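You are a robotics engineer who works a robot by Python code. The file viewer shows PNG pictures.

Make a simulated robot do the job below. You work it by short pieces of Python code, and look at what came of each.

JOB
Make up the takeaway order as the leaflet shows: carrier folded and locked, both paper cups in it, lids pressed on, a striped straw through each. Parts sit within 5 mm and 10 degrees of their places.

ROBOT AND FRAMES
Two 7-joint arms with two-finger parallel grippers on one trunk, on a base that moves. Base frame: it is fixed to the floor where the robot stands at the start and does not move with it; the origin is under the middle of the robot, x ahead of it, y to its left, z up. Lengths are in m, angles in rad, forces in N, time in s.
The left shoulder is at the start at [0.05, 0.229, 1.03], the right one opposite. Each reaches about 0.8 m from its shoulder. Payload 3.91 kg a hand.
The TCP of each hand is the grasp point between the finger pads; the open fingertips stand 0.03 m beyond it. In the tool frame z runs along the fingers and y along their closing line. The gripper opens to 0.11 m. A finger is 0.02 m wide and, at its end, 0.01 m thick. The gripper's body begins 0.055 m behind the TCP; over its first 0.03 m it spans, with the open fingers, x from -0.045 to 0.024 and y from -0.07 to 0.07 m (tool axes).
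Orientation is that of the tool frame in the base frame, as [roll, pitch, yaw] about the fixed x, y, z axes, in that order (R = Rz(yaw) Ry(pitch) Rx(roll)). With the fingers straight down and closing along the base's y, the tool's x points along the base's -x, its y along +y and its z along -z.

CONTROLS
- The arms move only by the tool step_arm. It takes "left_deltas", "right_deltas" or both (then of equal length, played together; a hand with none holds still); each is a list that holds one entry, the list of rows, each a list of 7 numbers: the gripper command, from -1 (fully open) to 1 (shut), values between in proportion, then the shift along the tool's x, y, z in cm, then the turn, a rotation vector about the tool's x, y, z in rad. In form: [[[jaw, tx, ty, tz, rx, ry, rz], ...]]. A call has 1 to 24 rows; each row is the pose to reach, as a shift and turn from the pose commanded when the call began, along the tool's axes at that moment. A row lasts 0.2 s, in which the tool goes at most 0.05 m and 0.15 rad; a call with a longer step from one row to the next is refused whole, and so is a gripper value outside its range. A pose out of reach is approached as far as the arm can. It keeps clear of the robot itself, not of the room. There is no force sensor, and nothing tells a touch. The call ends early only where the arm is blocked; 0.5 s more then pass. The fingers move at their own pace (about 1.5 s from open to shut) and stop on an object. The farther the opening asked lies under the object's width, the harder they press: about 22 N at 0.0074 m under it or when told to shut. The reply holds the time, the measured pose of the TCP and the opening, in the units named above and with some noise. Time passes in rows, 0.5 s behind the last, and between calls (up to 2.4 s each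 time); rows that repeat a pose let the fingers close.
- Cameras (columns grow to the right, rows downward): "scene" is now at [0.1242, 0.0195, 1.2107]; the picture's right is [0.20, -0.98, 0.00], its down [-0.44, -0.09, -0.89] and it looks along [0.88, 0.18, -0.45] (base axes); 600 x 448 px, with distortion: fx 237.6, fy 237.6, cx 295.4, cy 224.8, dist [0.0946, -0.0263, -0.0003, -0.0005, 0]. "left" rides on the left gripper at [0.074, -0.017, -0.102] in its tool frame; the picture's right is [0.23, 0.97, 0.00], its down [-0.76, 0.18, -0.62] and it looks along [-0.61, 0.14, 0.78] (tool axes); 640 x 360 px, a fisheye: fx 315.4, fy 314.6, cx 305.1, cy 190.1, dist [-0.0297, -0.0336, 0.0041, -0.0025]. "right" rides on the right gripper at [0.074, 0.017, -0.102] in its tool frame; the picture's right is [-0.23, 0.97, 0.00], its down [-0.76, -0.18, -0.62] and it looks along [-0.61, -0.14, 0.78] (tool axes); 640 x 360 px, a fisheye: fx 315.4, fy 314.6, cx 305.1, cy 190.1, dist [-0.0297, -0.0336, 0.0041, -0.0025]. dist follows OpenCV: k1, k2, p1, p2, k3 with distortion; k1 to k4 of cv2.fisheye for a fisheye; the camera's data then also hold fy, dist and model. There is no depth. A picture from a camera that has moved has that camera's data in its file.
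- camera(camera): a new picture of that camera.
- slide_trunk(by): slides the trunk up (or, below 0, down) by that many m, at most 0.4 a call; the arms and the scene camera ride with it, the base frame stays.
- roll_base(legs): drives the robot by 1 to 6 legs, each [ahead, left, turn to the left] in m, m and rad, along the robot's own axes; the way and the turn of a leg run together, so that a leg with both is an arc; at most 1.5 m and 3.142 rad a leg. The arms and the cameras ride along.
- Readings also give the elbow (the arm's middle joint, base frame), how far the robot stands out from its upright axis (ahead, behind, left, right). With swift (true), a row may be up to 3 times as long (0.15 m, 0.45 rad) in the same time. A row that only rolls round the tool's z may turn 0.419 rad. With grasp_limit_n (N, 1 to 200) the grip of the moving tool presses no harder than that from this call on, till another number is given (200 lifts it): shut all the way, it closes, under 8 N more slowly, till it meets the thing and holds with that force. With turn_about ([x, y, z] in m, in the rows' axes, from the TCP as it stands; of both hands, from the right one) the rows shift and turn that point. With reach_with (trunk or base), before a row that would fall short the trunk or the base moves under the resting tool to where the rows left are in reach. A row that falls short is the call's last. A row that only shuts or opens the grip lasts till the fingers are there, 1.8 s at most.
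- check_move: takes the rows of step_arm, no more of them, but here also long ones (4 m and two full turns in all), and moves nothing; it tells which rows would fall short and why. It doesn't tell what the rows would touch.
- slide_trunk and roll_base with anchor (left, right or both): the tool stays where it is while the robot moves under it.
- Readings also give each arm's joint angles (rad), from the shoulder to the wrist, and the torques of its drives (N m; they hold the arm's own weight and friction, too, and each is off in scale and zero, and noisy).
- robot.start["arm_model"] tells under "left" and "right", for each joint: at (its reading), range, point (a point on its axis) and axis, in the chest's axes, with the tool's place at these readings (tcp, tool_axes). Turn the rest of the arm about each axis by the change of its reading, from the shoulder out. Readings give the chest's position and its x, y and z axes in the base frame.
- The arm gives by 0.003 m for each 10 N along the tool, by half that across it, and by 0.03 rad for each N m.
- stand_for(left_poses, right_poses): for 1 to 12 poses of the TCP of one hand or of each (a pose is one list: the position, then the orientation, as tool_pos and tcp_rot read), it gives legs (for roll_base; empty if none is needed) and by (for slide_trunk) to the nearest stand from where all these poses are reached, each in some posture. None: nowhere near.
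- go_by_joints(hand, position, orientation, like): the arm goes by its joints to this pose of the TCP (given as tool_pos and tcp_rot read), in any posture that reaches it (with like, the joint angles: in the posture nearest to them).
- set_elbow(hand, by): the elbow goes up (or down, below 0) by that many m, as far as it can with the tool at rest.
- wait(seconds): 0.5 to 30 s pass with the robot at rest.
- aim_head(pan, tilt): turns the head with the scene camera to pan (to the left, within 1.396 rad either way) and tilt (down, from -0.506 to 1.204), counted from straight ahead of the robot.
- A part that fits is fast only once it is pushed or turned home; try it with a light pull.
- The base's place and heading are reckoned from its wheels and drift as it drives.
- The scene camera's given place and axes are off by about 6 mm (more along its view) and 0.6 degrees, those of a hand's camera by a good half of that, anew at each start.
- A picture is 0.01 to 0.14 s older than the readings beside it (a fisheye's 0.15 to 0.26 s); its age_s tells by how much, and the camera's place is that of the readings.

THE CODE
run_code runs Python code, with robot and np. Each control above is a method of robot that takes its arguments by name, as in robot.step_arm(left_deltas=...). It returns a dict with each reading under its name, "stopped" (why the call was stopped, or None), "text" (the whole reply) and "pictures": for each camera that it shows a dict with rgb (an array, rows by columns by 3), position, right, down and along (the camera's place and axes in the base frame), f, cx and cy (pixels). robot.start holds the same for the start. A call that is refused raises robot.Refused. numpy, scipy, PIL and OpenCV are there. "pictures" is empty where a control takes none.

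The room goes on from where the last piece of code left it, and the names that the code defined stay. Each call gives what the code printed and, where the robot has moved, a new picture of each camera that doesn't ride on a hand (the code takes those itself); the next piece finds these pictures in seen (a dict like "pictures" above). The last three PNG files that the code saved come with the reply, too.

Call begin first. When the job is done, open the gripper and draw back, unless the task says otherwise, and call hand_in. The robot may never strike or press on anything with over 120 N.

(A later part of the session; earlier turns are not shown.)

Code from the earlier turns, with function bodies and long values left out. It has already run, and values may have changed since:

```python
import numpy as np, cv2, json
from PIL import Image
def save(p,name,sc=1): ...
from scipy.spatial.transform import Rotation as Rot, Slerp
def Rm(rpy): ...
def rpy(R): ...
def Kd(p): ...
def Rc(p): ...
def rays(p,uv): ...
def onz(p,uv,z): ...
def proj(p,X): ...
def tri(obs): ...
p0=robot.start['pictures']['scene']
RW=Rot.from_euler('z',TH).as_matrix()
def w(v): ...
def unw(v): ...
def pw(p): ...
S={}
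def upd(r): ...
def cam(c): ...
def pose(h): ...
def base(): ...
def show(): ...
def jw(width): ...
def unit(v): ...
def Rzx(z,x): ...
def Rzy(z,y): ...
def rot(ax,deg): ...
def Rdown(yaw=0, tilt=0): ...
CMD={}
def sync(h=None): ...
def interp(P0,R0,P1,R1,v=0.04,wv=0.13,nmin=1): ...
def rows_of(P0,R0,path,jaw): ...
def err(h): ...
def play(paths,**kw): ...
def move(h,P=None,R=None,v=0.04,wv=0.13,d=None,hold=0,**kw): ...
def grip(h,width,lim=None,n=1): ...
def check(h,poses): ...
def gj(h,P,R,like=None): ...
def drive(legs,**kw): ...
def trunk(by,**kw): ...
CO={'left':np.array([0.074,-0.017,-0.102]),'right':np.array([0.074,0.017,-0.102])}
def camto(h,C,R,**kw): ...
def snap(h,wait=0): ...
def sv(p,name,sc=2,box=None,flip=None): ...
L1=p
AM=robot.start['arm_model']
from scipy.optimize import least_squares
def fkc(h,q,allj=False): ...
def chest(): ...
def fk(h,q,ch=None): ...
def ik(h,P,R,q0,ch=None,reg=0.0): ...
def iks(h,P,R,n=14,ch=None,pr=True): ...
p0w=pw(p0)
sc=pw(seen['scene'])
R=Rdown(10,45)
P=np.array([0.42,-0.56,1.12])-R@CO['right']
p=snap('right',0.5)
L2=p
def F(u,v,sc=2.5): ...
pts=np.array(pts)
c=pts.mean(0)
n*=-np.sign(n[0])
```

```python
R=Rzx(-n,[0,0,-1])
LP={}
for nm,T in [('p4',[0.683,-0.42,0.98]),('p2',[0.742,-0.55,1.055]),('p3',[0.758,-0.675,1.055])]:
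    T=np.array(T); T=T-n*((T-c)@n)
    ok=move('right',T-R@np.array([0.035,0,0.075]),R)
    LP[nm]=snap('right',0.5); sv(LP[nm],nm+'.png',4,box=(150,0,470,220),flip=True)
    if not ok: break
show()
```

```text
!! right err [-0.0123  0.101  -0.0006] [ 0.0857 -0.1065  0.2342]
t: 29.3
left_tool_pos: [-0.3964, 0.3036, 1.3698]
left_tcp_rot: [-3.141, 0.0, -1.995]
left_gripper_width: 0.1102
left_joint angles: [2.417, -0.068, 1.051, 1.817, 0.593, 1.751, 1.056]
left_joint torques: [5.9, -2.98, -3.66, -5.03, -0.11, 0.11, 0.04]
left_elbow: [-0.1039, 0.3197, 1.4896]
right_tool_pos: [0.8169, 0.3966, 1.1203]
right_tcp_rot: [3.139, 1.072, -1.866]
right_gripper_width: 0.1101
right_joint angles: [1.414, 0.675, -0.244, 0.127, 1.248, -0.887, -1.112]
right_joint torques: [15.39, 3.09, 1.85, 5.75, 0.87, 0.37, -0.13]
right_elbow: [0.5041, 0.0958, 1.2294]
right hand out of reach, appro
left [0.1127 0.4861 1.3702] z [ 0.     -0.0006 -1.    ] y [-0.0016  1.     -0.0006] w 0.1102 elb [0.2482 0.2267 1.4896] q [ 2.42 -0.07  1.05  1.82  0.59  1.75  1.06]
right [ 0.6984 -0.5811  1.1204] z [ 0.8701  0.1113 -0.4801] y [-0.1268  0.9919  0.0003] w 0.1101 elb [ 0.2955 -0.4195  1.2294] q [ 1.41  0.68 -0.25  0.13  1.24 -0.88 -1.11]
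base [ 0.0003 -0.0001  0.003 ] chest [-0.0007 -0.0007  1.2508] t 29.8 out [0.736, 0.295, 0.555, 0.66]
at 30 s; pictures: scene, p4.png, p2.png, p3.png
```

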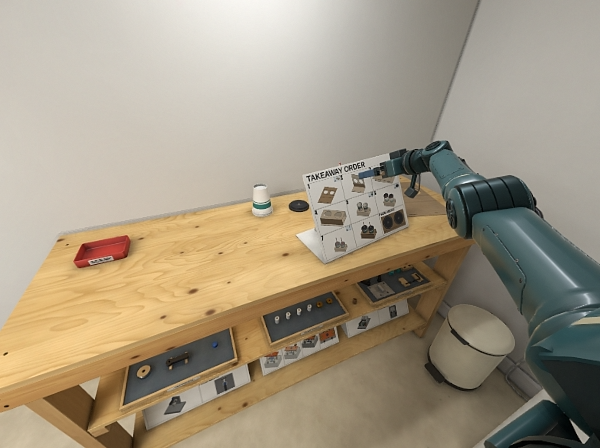

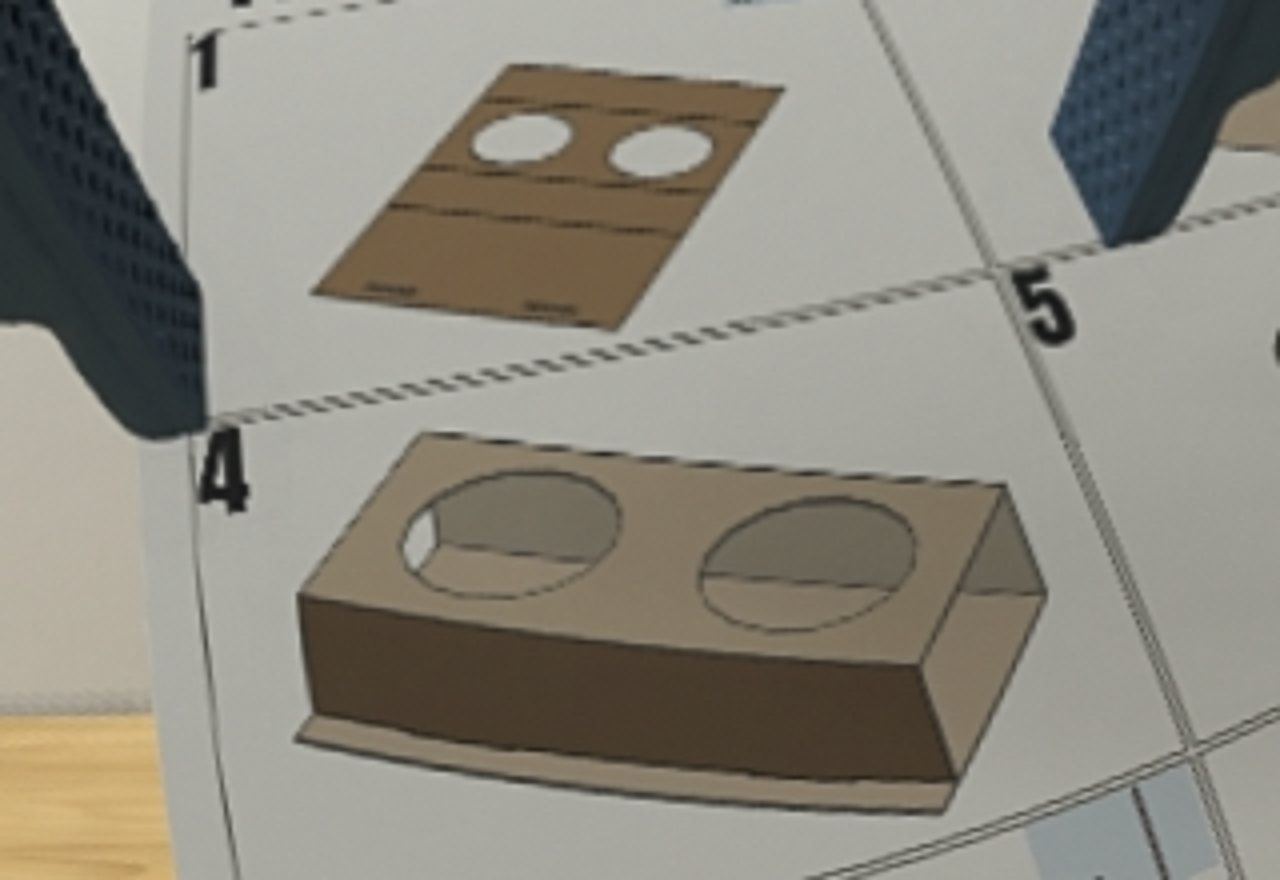

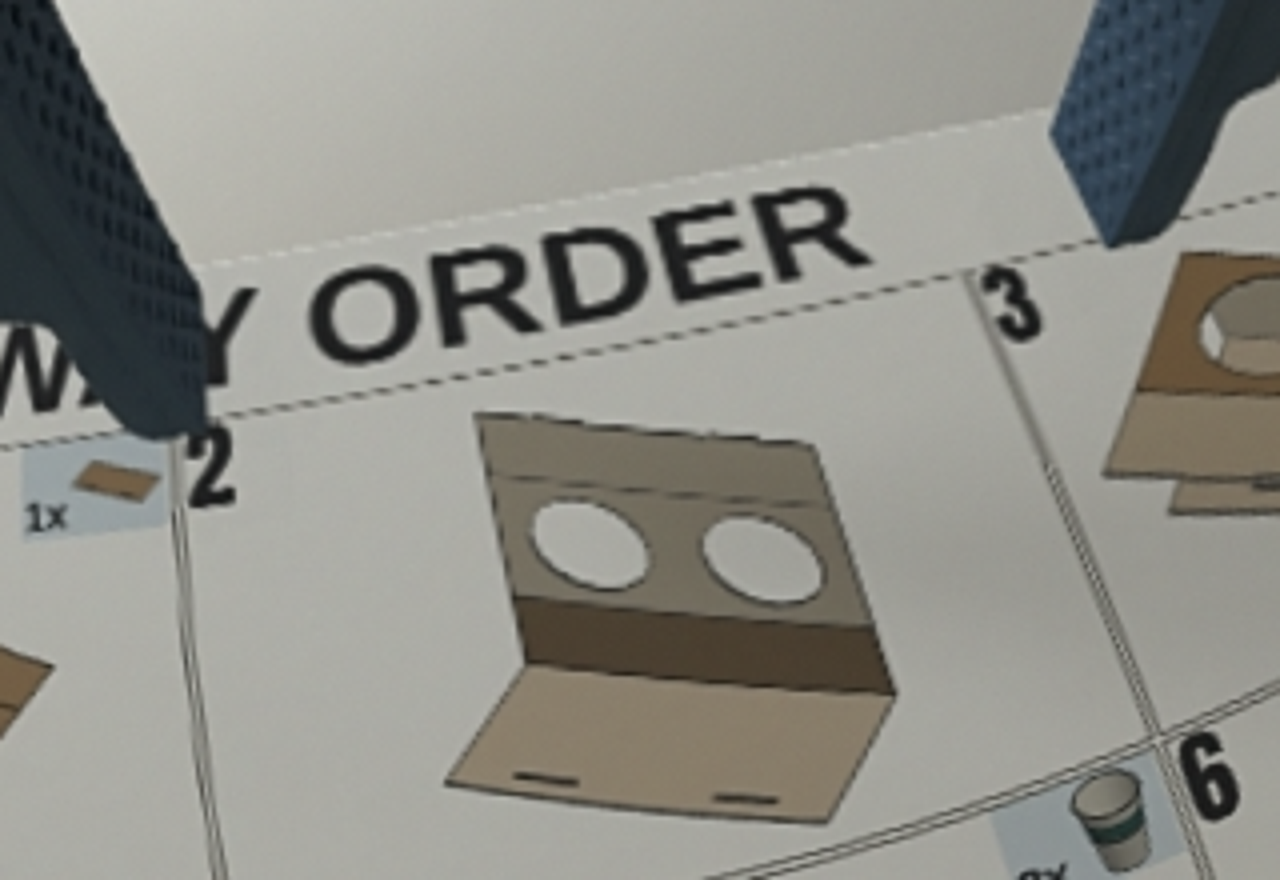

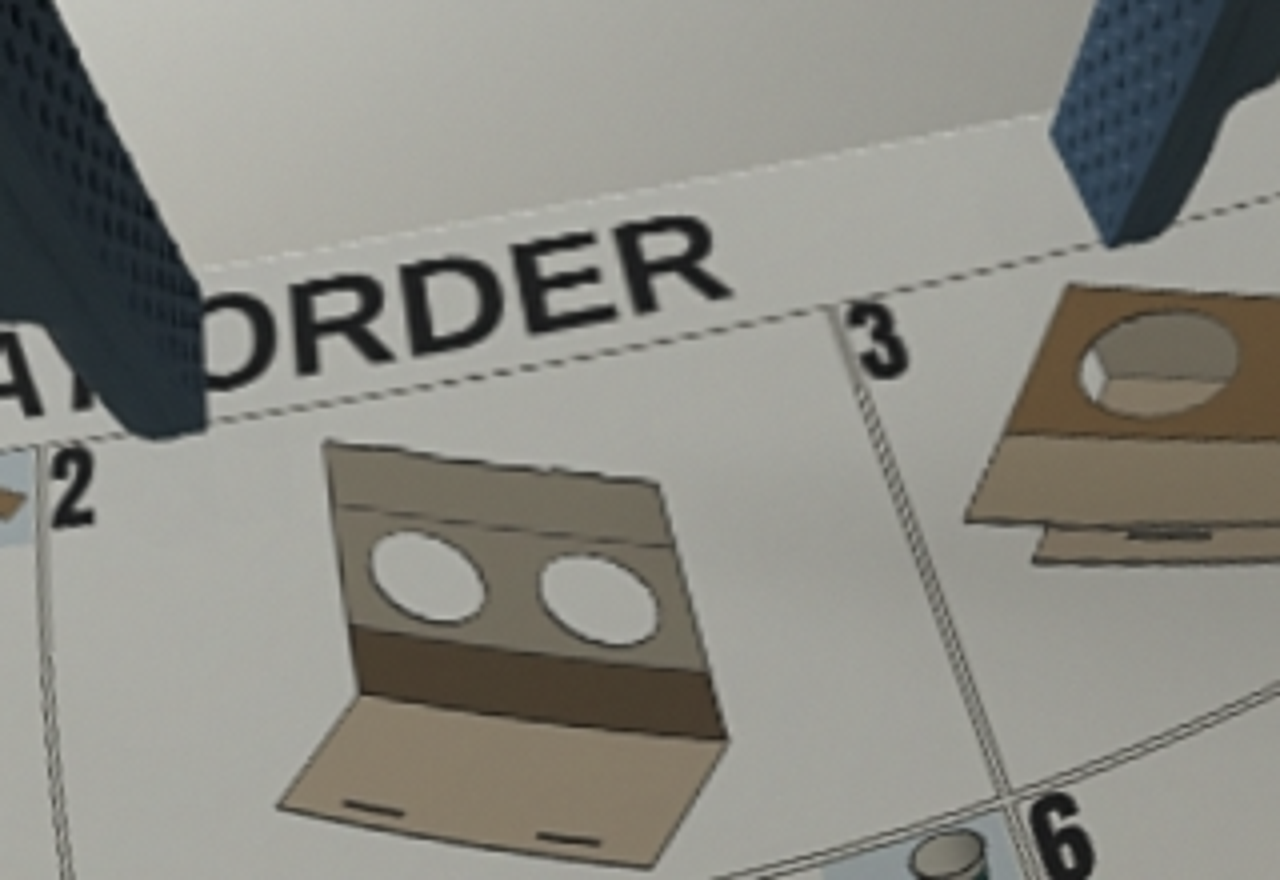

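```python
move('right',[0.55,-0.5,1.2],Rdown(8,45))
move('right',[0.50,-0.35,1.33],Rdown(0,20))
show()
drive([[0.15,-0.35,0]])
upd(robot.aim_head(pan=-0.3,tilt=0.65))
show()
save(cam('scene'),'a.png',2)
p=snap('right'); sv(p,'b.png',2.5,flip=True)
```

```text
left [0.1128 0.486  1.3697] z [ 0.     -0.0006 -1.    ] y [-0.0016  1.     -0.0006] w 0.1102 elb [0.2516 0.2283 1.4914] q [ 2.42 -0.07  1.05  1.82  0.59  1.75  1.06]
right [ 0.5002 -0.3488  1.3292] z [ 0.3372 -0.0078 -0.9414] y [ 0.0083  1.     -0.0053] w 0.1101 elb [ 0.245  -0.4629  1.3072] q [ 1.81  0.92 -1.04  1.48  1.44 -2.01  0.52]
base [ 0.0003 -0.0001  0.003 ] chest [-0.0007 -0.0009  1.2503] t 34.0 out [0.522, 0.295, 0.555, 0.534]
base [ 0.1481 -0.3514 -0.007 ]
left [0.2649 0.1329 1.3705] z [ 0.      0.0016 -1.    ] y [0.0064 1.     0.0016] w 0.1102 elb [ 0.3981 -0.1301  1.4875] q [ 2.42 -0.07  1.05  1.82  0.59  1.75  1.06]
right [ 0.6442 -0.7045  1.3303] z [ 0.341  -0.0041 -0.9401] y [ 0.0106  0.9999 -0.0006] w 0.1101 elb [ 0.3852 -0.8191  1.3064] q [ 1.81  0.92 -1.04  1.47  1.45 -2.01  0.51]
base [ 0.1482 -0.3516 -0.007 ] chest [ 0.1474 -0.3527  1.25  ] t 39.0 out [0.522, 0.295, 0.555, 0.534]
at 39 s; pictures: scene, a.png, b.png
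```

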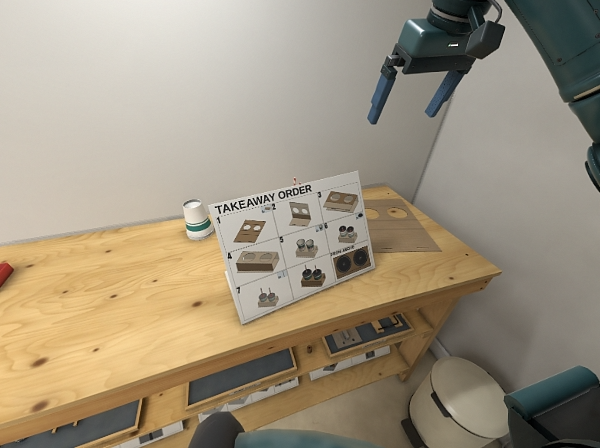

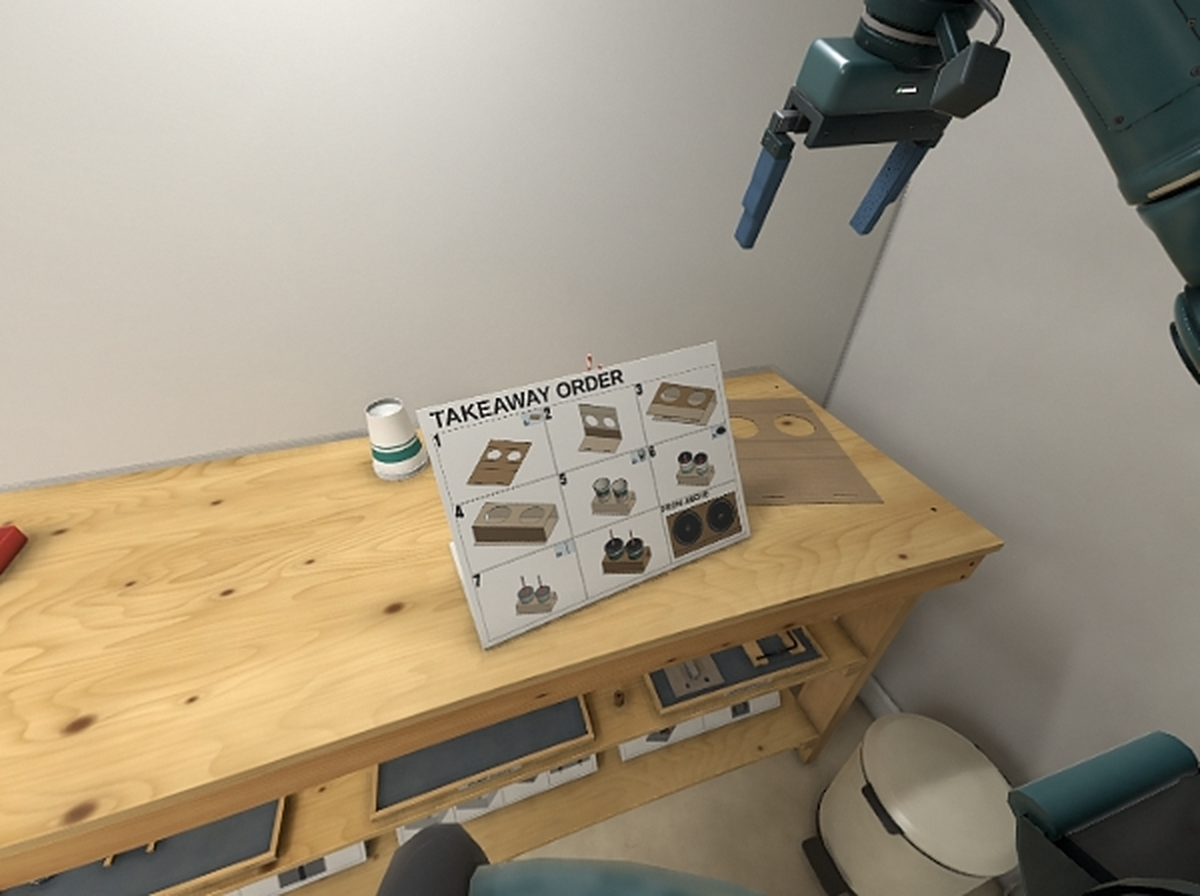

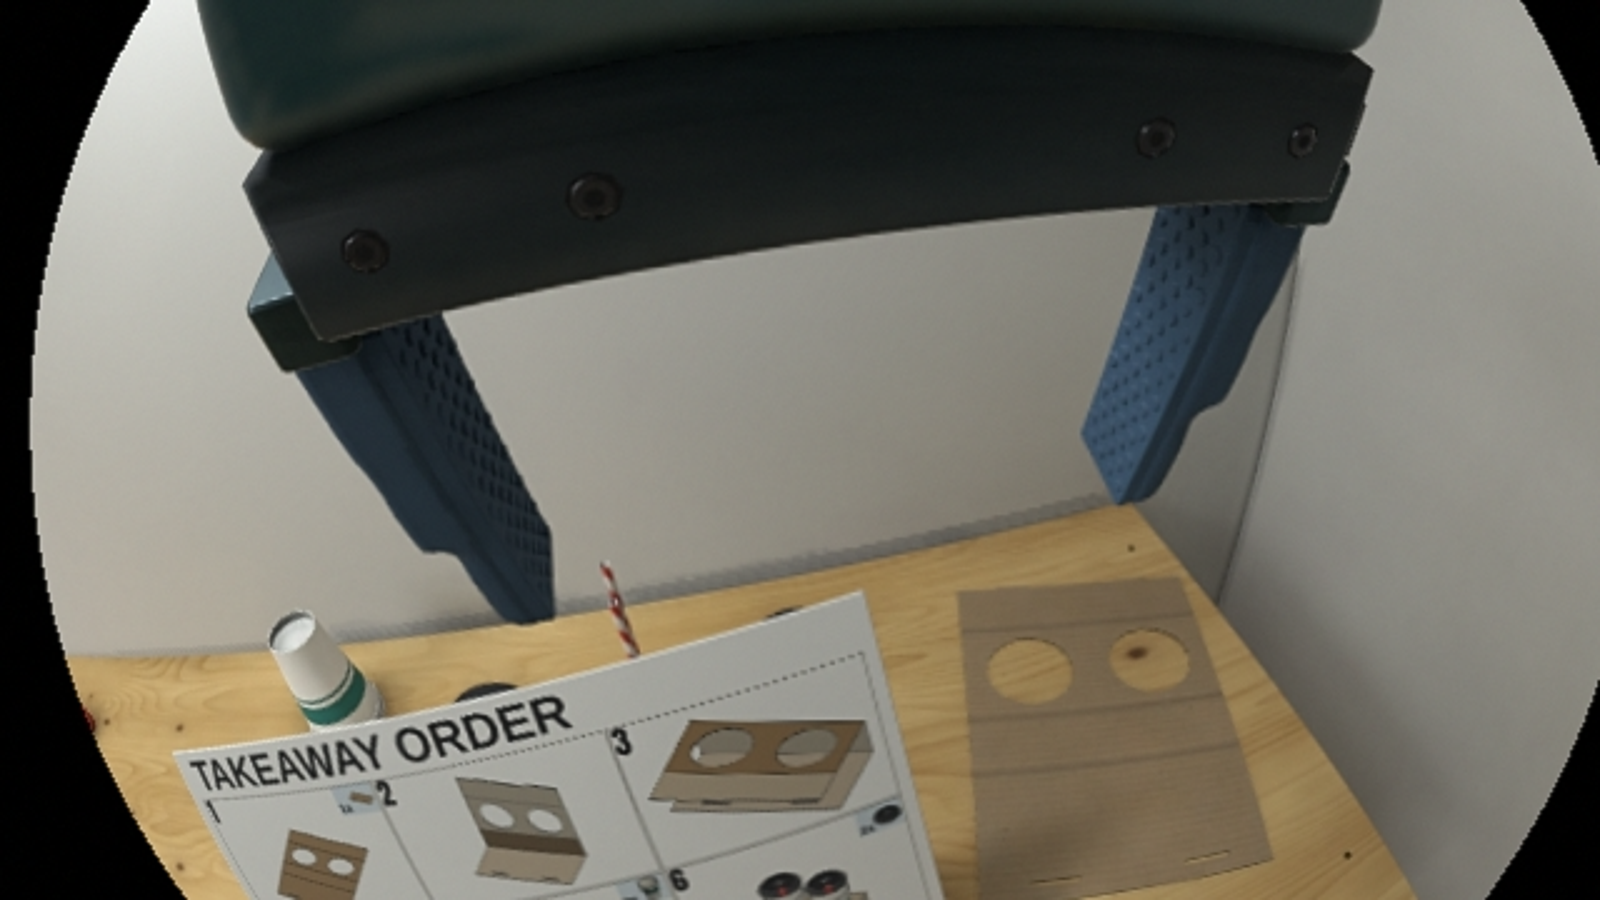

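```python
o=iks('right',[0.80,-0.6,1.28],Rdown(0,5))
print()
o=iks('right',[0.75,-0.85,1.1],Rdown(-25,0))
print()
o=iks('left',[0.75,-0.1,1.1],Rdown(0,0))
```

```text
[ 1.73  0.54 -1.75  1.01  1.74 -1.56  0.46] margin 0.45 elbow [0.47 0.02 1.29]
[ 1.73  0.54 -1.75  1.01 -1.4   1.56 -2.68] margin 0.33 elbow [0.47 0.02 1.29]
[ 1.35 -0.35  0.92  1.01 -1.06 -1.92 -0.49] margin 0.05 elbow [ 0.49 -0.22  1.2 ]
[ 1.92 -0.36  2.19  1.01  1.03  1.37  2.66] margin 0.04 elbow [ 0.48 -0.22  1.34]
[ 1.39 -0.38  1.02  1.01  1.98  1.87  2.63] margin 0.02 elbow [ 0.49 -0.23  1.21]
at 39 s; pictures: none, as the robot has not moved
```

```python
drive([[0.07,0,0]])
o=iks('right',[0.85,-0.62,1.30],Rdown(0,10))
print()
o=iks('right',[0.85,-0.62,1.30],Rdown(180,25))
print(robot.stand_for(right_poses=[list(unw([1.0,-0.6,0.95]))+list(rpy(RW@Rdown(0,20)))])['text'])
```

```text
base [ 0.2176 -0.3542 -0.009 ]
[ 2.02  0.28 -1.77  0.47  1.79 -1.75  0.17] margin 0.25 elbow [ 0.54 -0.65  1.38]
[ 2.03 -0.16  1.8   0.46 -1.86 -1.74 -0.3 ] margin 0.24 elbow [ 0.54 -0.55  1.38]
[ 2.03 -0.16  1.82  0.47  1.27  1.74  2.84] margin 0.16 elbow [ 0.54 -0.55  1.38]
[ 2.02  0.29 -1.76  0.47 -1.35  1.75 -2.97] margin 0.03 elbow [ 0.54 -0.65  1.38]

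legs: [[0.0, -0.075, 0.0], [0.0, 0.0, 1.047]]
by: -0.1
at 41 s; pictures: scene
```

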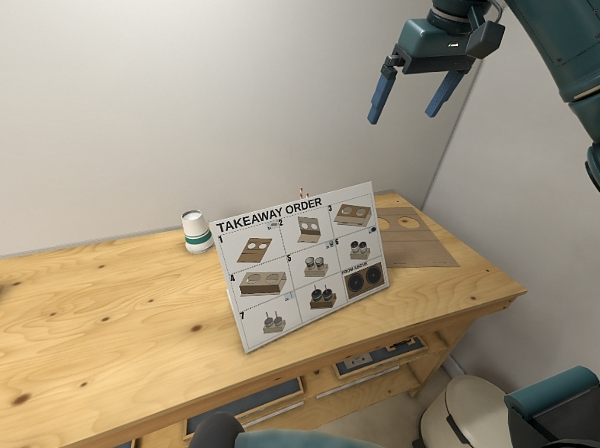

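```python
move('right',[0.85,-0.62,1.30],Rdown(0,10))
show()
A1=snap('right',0.5); sv(A1,'a.png',2.5,flip=True)
move('right',[0.78,-0.83,1.22],Rdown(-20,0))
A2=snap('right',0.5); sv(A2,'b.png',2.5,flip=True)
show()
```

```text
left [0.3343 0.133  1.3698] z [ 0.      0.0016 -1.    ] y [0.0064 1.     0.0016] w 0.1102 elb [ 0.4679 -0.1271  1.4868] q [ 2.42 -0.07  1.05  1.81  0.59  1.75  1.06]
right [ 0.8508 -0.6189  1.2996] z [ 0.1741 -0.0027 -0.9847] y [ 0.0009  1.     -0.0026] w 0.1101 elb [ 0.5488 -0.6492  1.3581] q [ 1.93  0.28 -1.36  0.47  1.41 -1.85  0.18]
base [ 0.2179 -0.3542 -0.009 ] chest [ 0.218  -0.3524  1.25  ] t 42.0 out [0.67, 0.295, 0.556, 0.355]
left [0.3343 0.1326 1.37  ] z [ 0.      0.0016 -1.    ] y [0.0064 1.     0.0016] w 0.1102 elb [ 0.4679 -0.1271  1.4868] q [ 2.42 -0.07  1.05  1.81  0.59  1.75  1.06]
right [ 0.7806 -0.83    1.2193] z [-0.0024 -0.0008 -1.    ] y [ 0.3442  0.9389 -0.0016] w 0.1101 elb [ 0.5008 -0.7708  1.3118] q [ 1.81  0.71 -1.39  0.6   1.39 -1.92  0.21]
base [ 0.2179 -0.3542 -0.009 ] chest [ 0.218  -0.3528  1.25  ] t 44.8 out [0.615, 0.295, 0.555, 0.544]
at 45 s; pictures: scene, a.png, b.png
```

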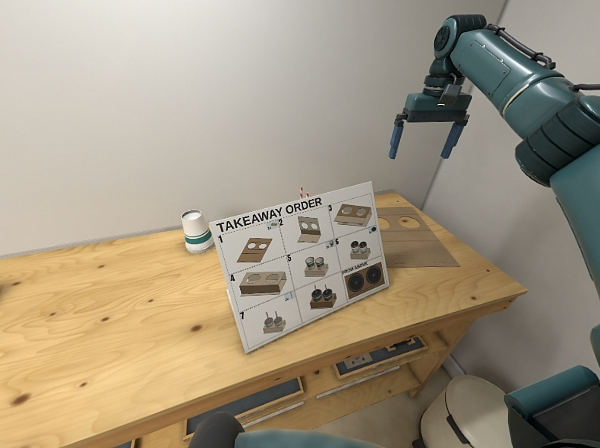

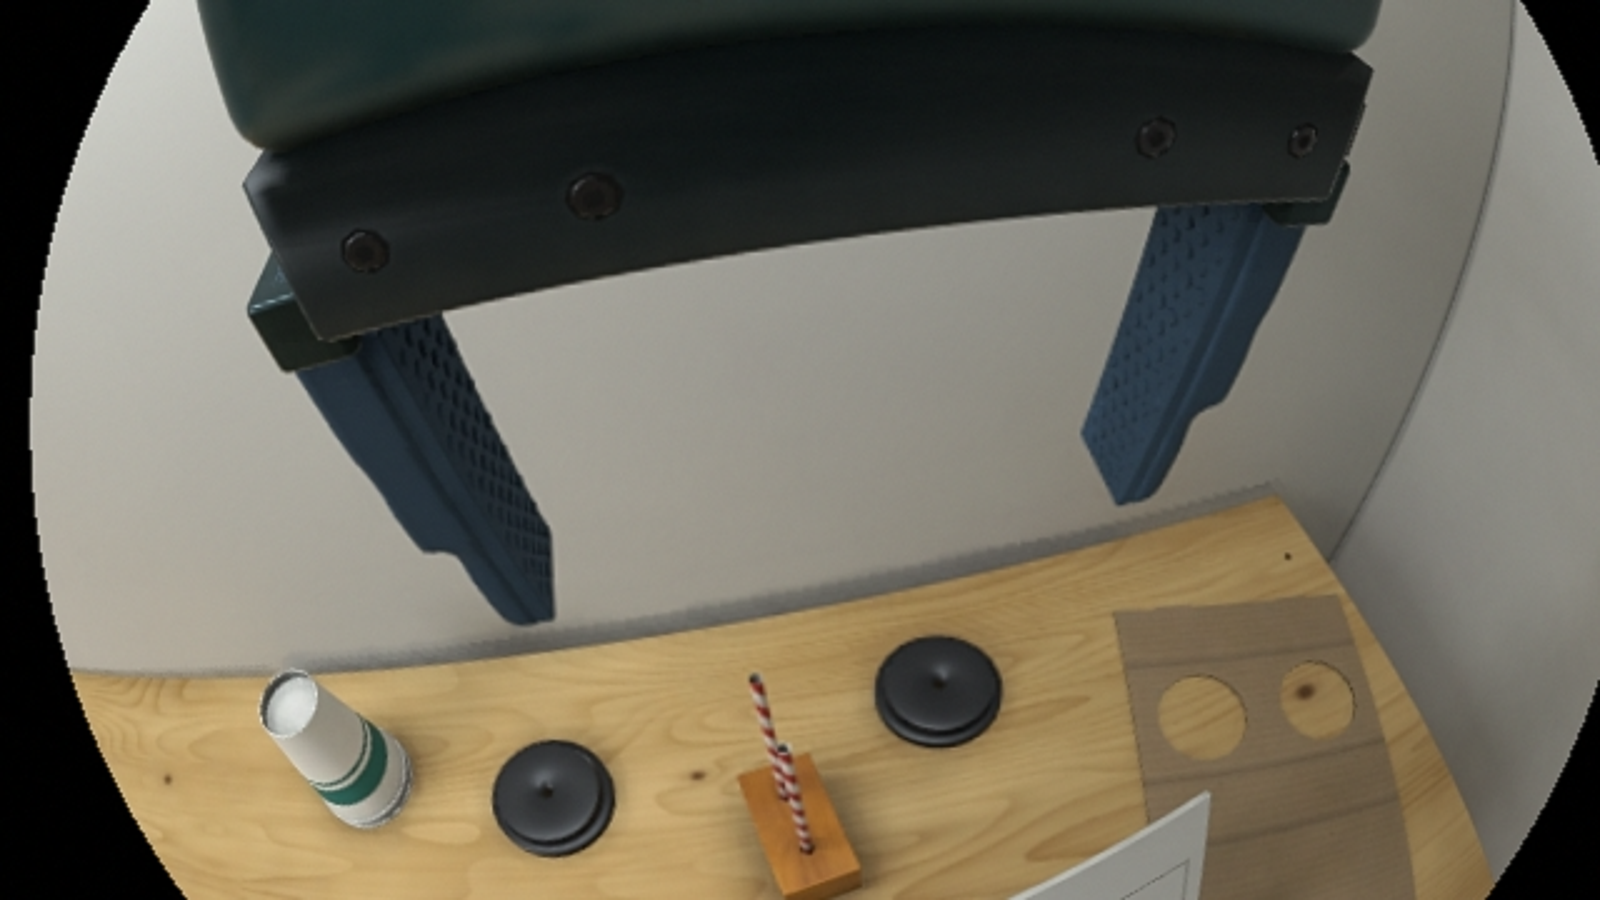

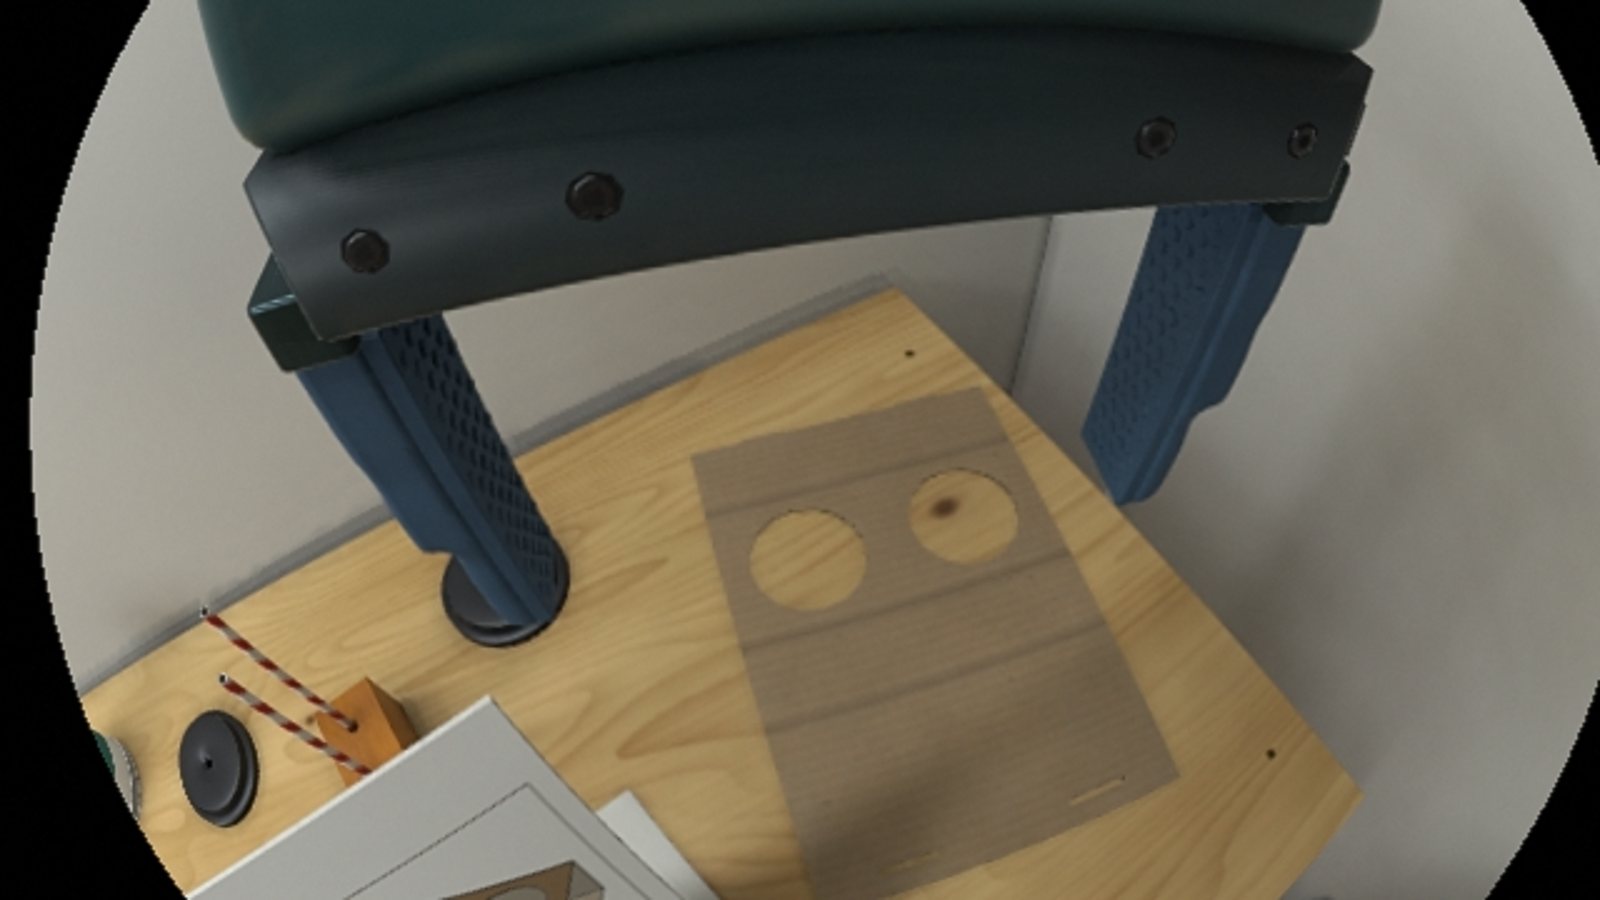

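```python
for nm,a,b in [('screw',(1287,556),(909,353)),('knot',(1305,692),(944,508)),('cornerFL',(1114,611),(691,457)),('cornerFR',(1339,595),(983,386)),('knot2',(697,776),(309,720)),('strawA top',(756,678),(204,609)),('strawB top',(783,748),(224,679)),('strawA base',(783,797),(353,727)),('lid1 hole',(546,791),(207,764)),('blockc',(809,755),(367,678)),('leaf',(1209,791),(490,696)),('bench',(1275,497),(895,288))]:
    print(nm,*tri([(A1,F(*a)),(A2,F(*b))]))
from PIL import ImageDraw
def ortho(p,x0,x1,y0,y1,z,res=0.0005,grid=0.05,name=None):
    # up = +x, left = +y
    xs=np.arange(x1,x0,-res); ys=np.arange(y1,y0,-res)
    Y,X=np.meshgrid(ys,xs); Pw=np.c_[X.ravel(),Y.ravel(),np.full(X.size,z)]
    uv=proj(p,Pw).astype(np.float32)
    beh=((Pw-p['position'])@p['along'])<0.01; uv[beh]=-10
    im=cv2.remap(p['rgb'],uv[:,0].reshape(X.shape),uv[:,1].reshape(X.shape),cv2.INTER_CUBIC)
    if name:
        I=Image.fromarray(im); d=ImageDraw.Draw(I)
        if grid:
            for gx in np.arange(np.ceil(x0/grid)*grid,x1,grid):
                for gy in np.arange(np.ceil(y0/grid)*grid,y1,grid):
                    u,v=(y1-gy)/res,(x1-gx)/res; d.line([u-3,v,u+3,v],fill=(0,0,255)); d.line([u,v-3,u,v+3],fill=(0,0,255))
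                d.text((2,(x1-gx)/res-5),'%.3f'%gx,fill=(0,0,255))
            for gy in np.arange(np.ceil(y0/grid)*grid,y1,grid): d.text(((y1-gy)/res-14,2),'%.3f'%gy,fill=(0,0,255))
        I.save(name)
    return im
ortho(A1,0.55,1.15,-1.15,-0.15,0.865,0.0008,name='a.png');ortho(A2,0.55,1.15,-1.15,-0.55,0.865,0.0006,name='b.png')
```

```text
screw [ 1.0492 -1.0765  0.8645] [0.0002, 0.0002]
knot [ 0.9169 -1.0089  0.8659] [0.0004, 0.0004]
cornerFL [ 1.0526 -0.8835  0.8643] [0.0006, 0.0006]
cornerFR [ 0.9887 -1.1037  0.8653] [0.0005, 0.0005]
knot2 [ 0.9971 -0.5362  0.8667] [0.0005, 0.0005]
strawA top [ 0.9517 -0.5964  1.0672] [0.001, 0.001]
strawB top [ 0.9131 -0.6015  1.0647] [0.0003, 0.0003]
strawA base [ 0.9511 -0.594   0.9112] [0.0007, 0.0007]
lid1 hole [ 0.993  -0.4263  0.8815] [0.0002, 0.0002]
blockc [ 0.9764 -0.6164  0.9136] [0.0008, 0.0008]
leaf [ 0.8172 -0.7432  1.1285] [0.0004, 0.0004]
bench [ 1.1231 -1.1168  0.8584] [0.0011, 0.0011]
at 45 s; pictures: a.png, b.png
```

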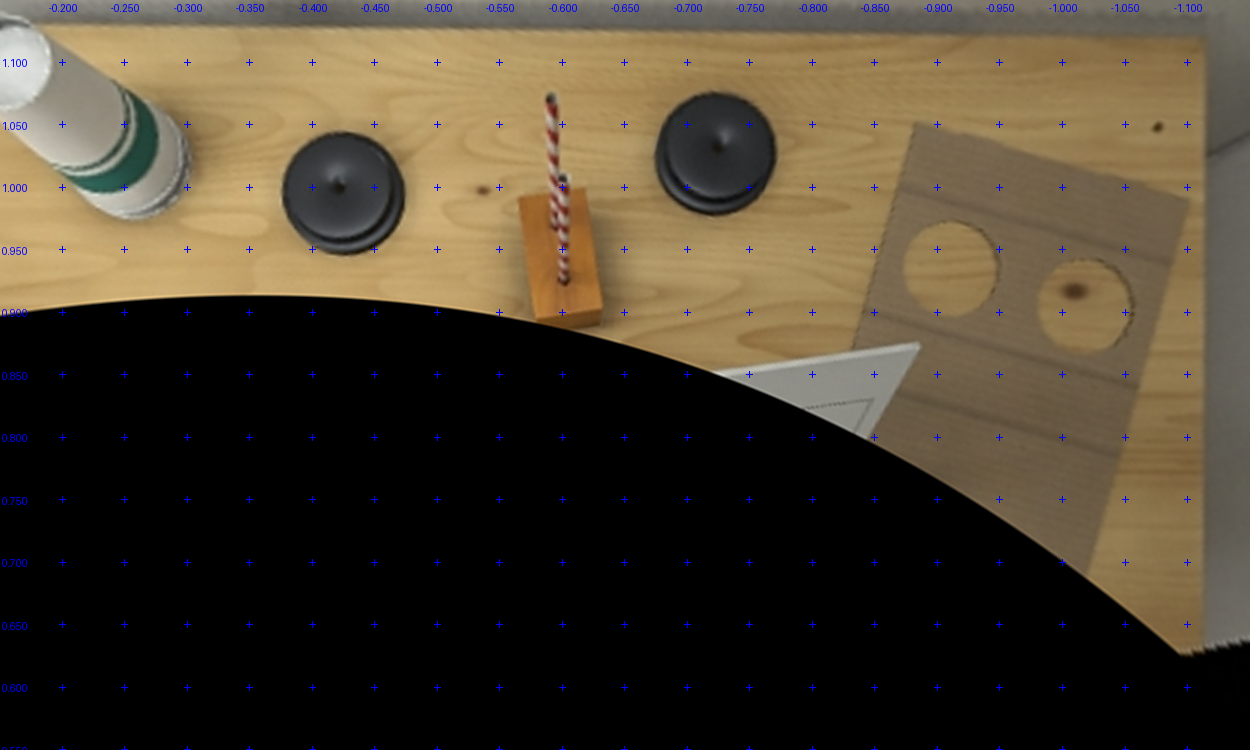

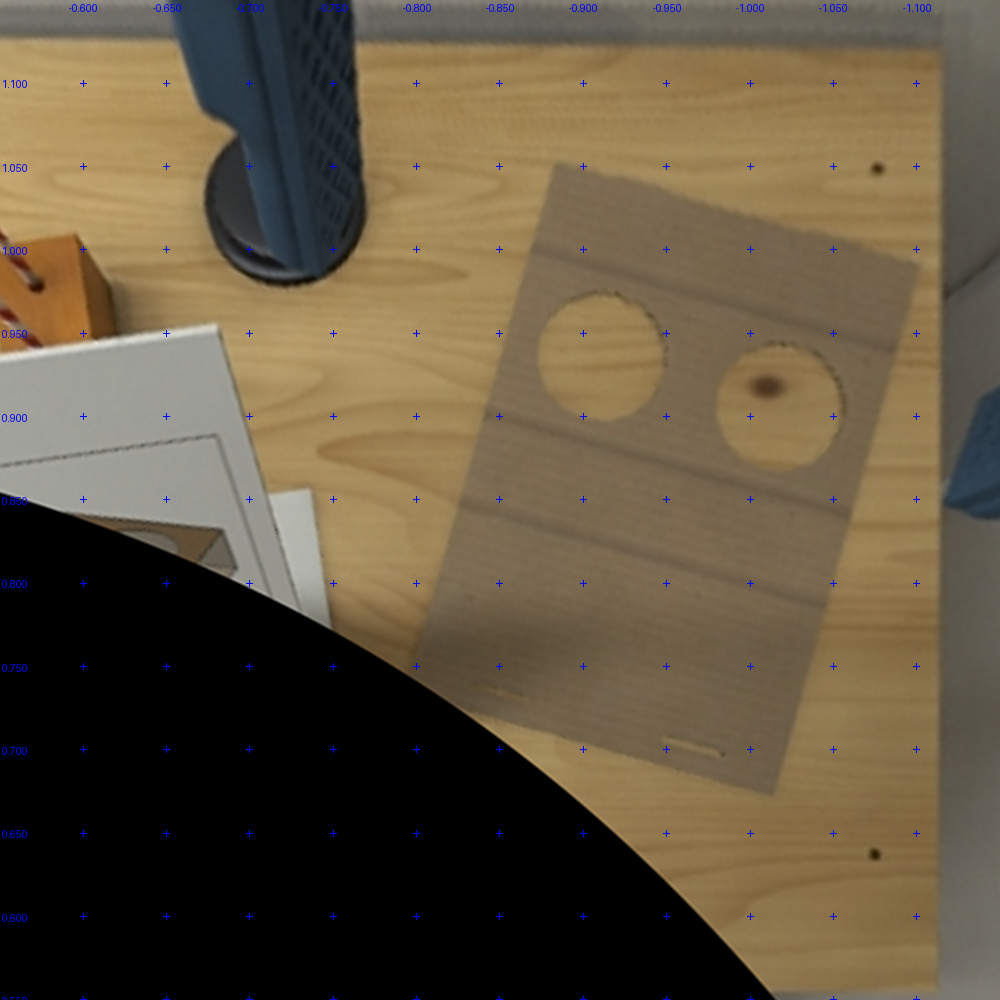

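```python
move('right',[0.55,-0.75,1.25],Rdown(-20,0))
move('right',[0.42,-0.80,1.12],Rdown(-30,-35))
show()
B1=snap('right',0.5); sv(B1,'a.png',2.5,flip=True)
upd(robot.aim_head(pan=-1.2,tilt=1.1))
B2=cam('scene'); sv(B2,'b.png',2)
```

```text
!! right err [0.0981 0.0362 0.0957] [-11.0853 -23.8026   7.2129]
t: 47.3
left_tool_pos: [0.0175, 0.359, 1.3702]
left_tcp_rot: [3.14, 0.0, -2.002]
left_gripper_width: 0.1102
left_joint angles: [2.419, -0.066, 1.051, 1.813, 0.592, 1.754, 1.056]
left_joint torques: [5.99, -3.33, -3.55, -4.89, -0.04, 0.01, -0.02]
left_elbow: [0.3103, 0.3684, 1.49]
right_tool_pos: [0.9096, 0.1564, 1.2157]
right_tcp_rot: [3.131, -0.153, -2.388]
right_gripper_width: 0.1101
right_joint angles: [2.911, 1.461, -2.464, 1.96, 1.993, -2.021, 0.932]
right_joint torques: [5.87, -10.16, 6.72, -2.37, 0.5, -0.18, -0.24]
right_elbow: [0.9285, -0.1029, 1.2905]
right hand out of reach, approach
left [0.3342 0.1323 1.3702] z [ 0.      0.0016 -1.    ] y [0.0054 1.     0.0016] w 0.1102 elb [ 0.4637 -0.1304  1.49  ] q [ 2.42 -0.07  1.05  1.81  0.59  1.75  1.06]
right [ 0.5181 -0.7638  1.2157] z [-0.1368  0.0679 -0.9883] y [0.383  0.9237 0.0105] w 0.1101 elb [ 0.2898 -0.8881  1.2905] q [ 2.91  1.46 -2.46  1.96  1.99 -2.02  0.93]
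base [ 0.2179 -0.3542 -0.009 ] chest [ 0.2153 -0.3532  1.2498] t 47.3 out [0.381, 0.295, 0.555, 0.598]
at 49 s; pictures: scene, a.png, b.png
```

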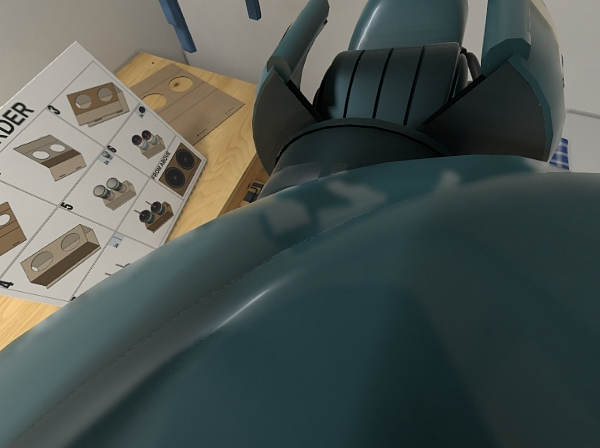

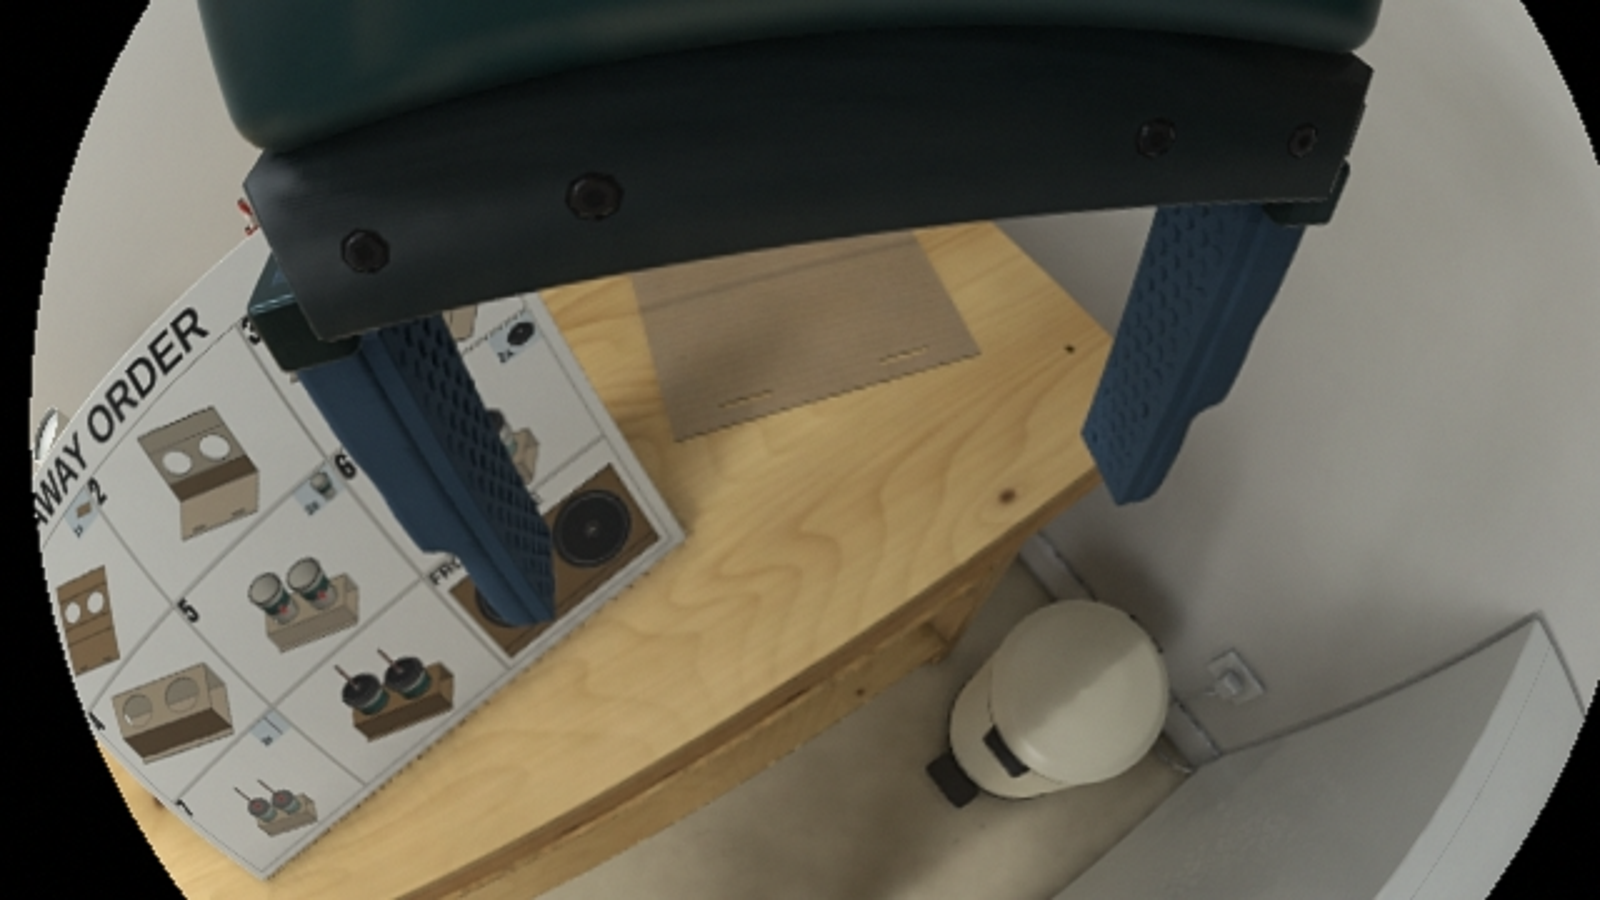

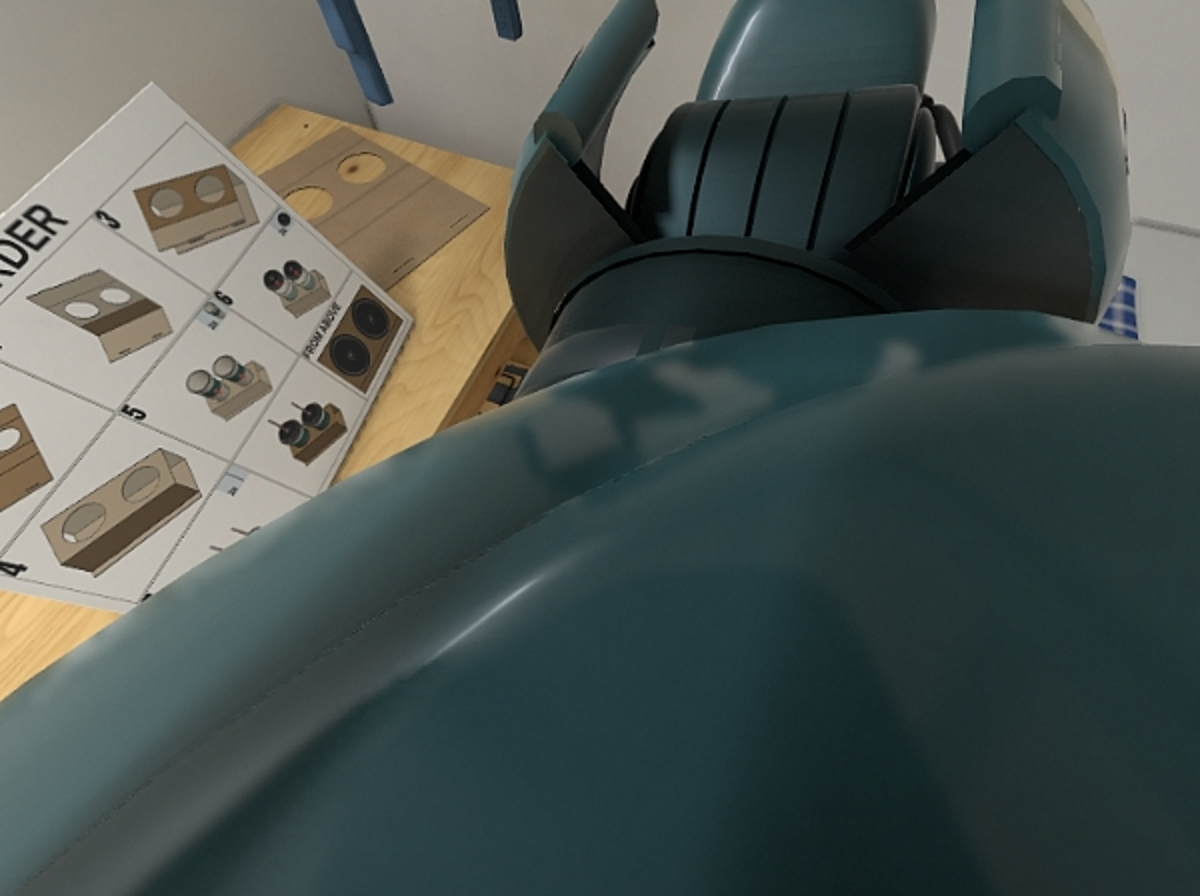

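```python
def chk(h,P,R):
    return check(h,interp(*CMD[h],np.array(P,float),R,0.1,0.3))
def mv(h,P=None,R=None,d=None,**kw):
    P=CMD[h][0] if P is None else np.array(P,float); R=CMD[h][1] if R is None else R
    if d is not None: P=P+np.array(d,float)
    t=chk(h,P,R)
    if 'every row is in reach' not in t: print('NOT MOVED:',t); return False
    return move(h,P,R,**kw)
o=iks('right',[0.42,-0.85,1.12],Rdown(110,0))
print(chk('right',[0.45,-0.88,1.12],Rdown(110,0)))
```

```text
[ 1.07  2.19 -1.09  2.19  1.84 -1.46 -1.88] margin 0.33 elbow [ 0.12 -0.84  1.34]
[ 2.13 -0.05  1.69  2.19  1.14  1.2  -0.81] margin 0.33 elbow [ 0.53 -0.59  1.41]
[ 1.02  2.21 -1.07  2.19 -1.28  1.43  1.26] margin 0.33 elbow [ 0.12 -0.84  1.35]
[ 1.93 -0.06  1.57  2.19 -1.88 -1.38  2.26] margin 0.33 elbow [ 0.55 -0.59  1.36]
right hand would fall short: row 1, 2, 3, 4, 5, 6, 7, 8 (row 1: joint 1, 3, 6 at its end (1 is at the shoulder); short by 0.018 m and 0.244 rad; another posture of the arm reaches the last pose; with reach_with the robot looks for a place from which the rows are in reach)
at 49 s; pictures: scene
```

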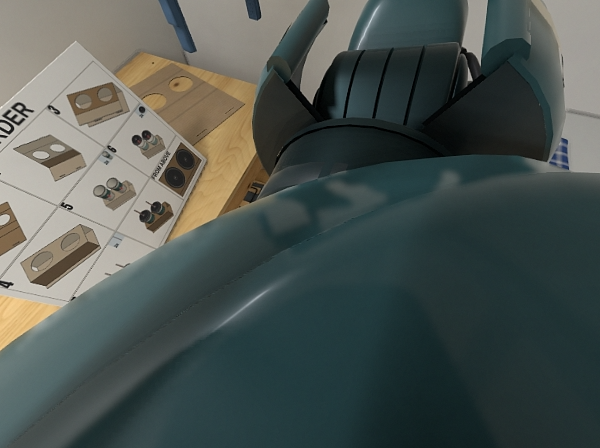

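```python
gj('right',[0.42,-0.85,1.14],Rdown(110,0),like=[1.07,2.19,-1.09,2.19,1.84,-1.46,-1.88])
show()
B1=snap('right',0.5); sv(B1,'a.png',2.5,flip=True)
ortho(B1,-0.2,0.8,-1.0,0.1,0.25,0.0012,grid=0.1,name='b.png');
upd(robot.aim_head(pan=-0.5,tilt=0.6));
```

```text
left [0.3344 0.1326 1.3699] z [ 0.      0.0016 -1.    ] y [0.0064 1.     0.0016] w 0.1102 elb [ 0.4664 -0.1278  1.4898] q [ 2.42 -0.07  1.05  1.82  0.59  1.75  1.06]
right [ 0.4206 -0.8497  1.1405] z [ 0.0005 -0.003  -1.    ] y [-0.9388 -0.3446  0.0006] w 0.1101 elb [ 0.1213 -0.8419  1.3451] q [ 1.06  2.2  -1.02  2.17  1.88 -1.51 -1.89]
base [ 0.2179 -0.3542 -0.009 ] chest [ 0.2175 -0.3527  1.2511] t 53.6 out [0.322, 0.295, 0.555, 0.596]
at 56 s; pictures: scene, a.png, b.png
```

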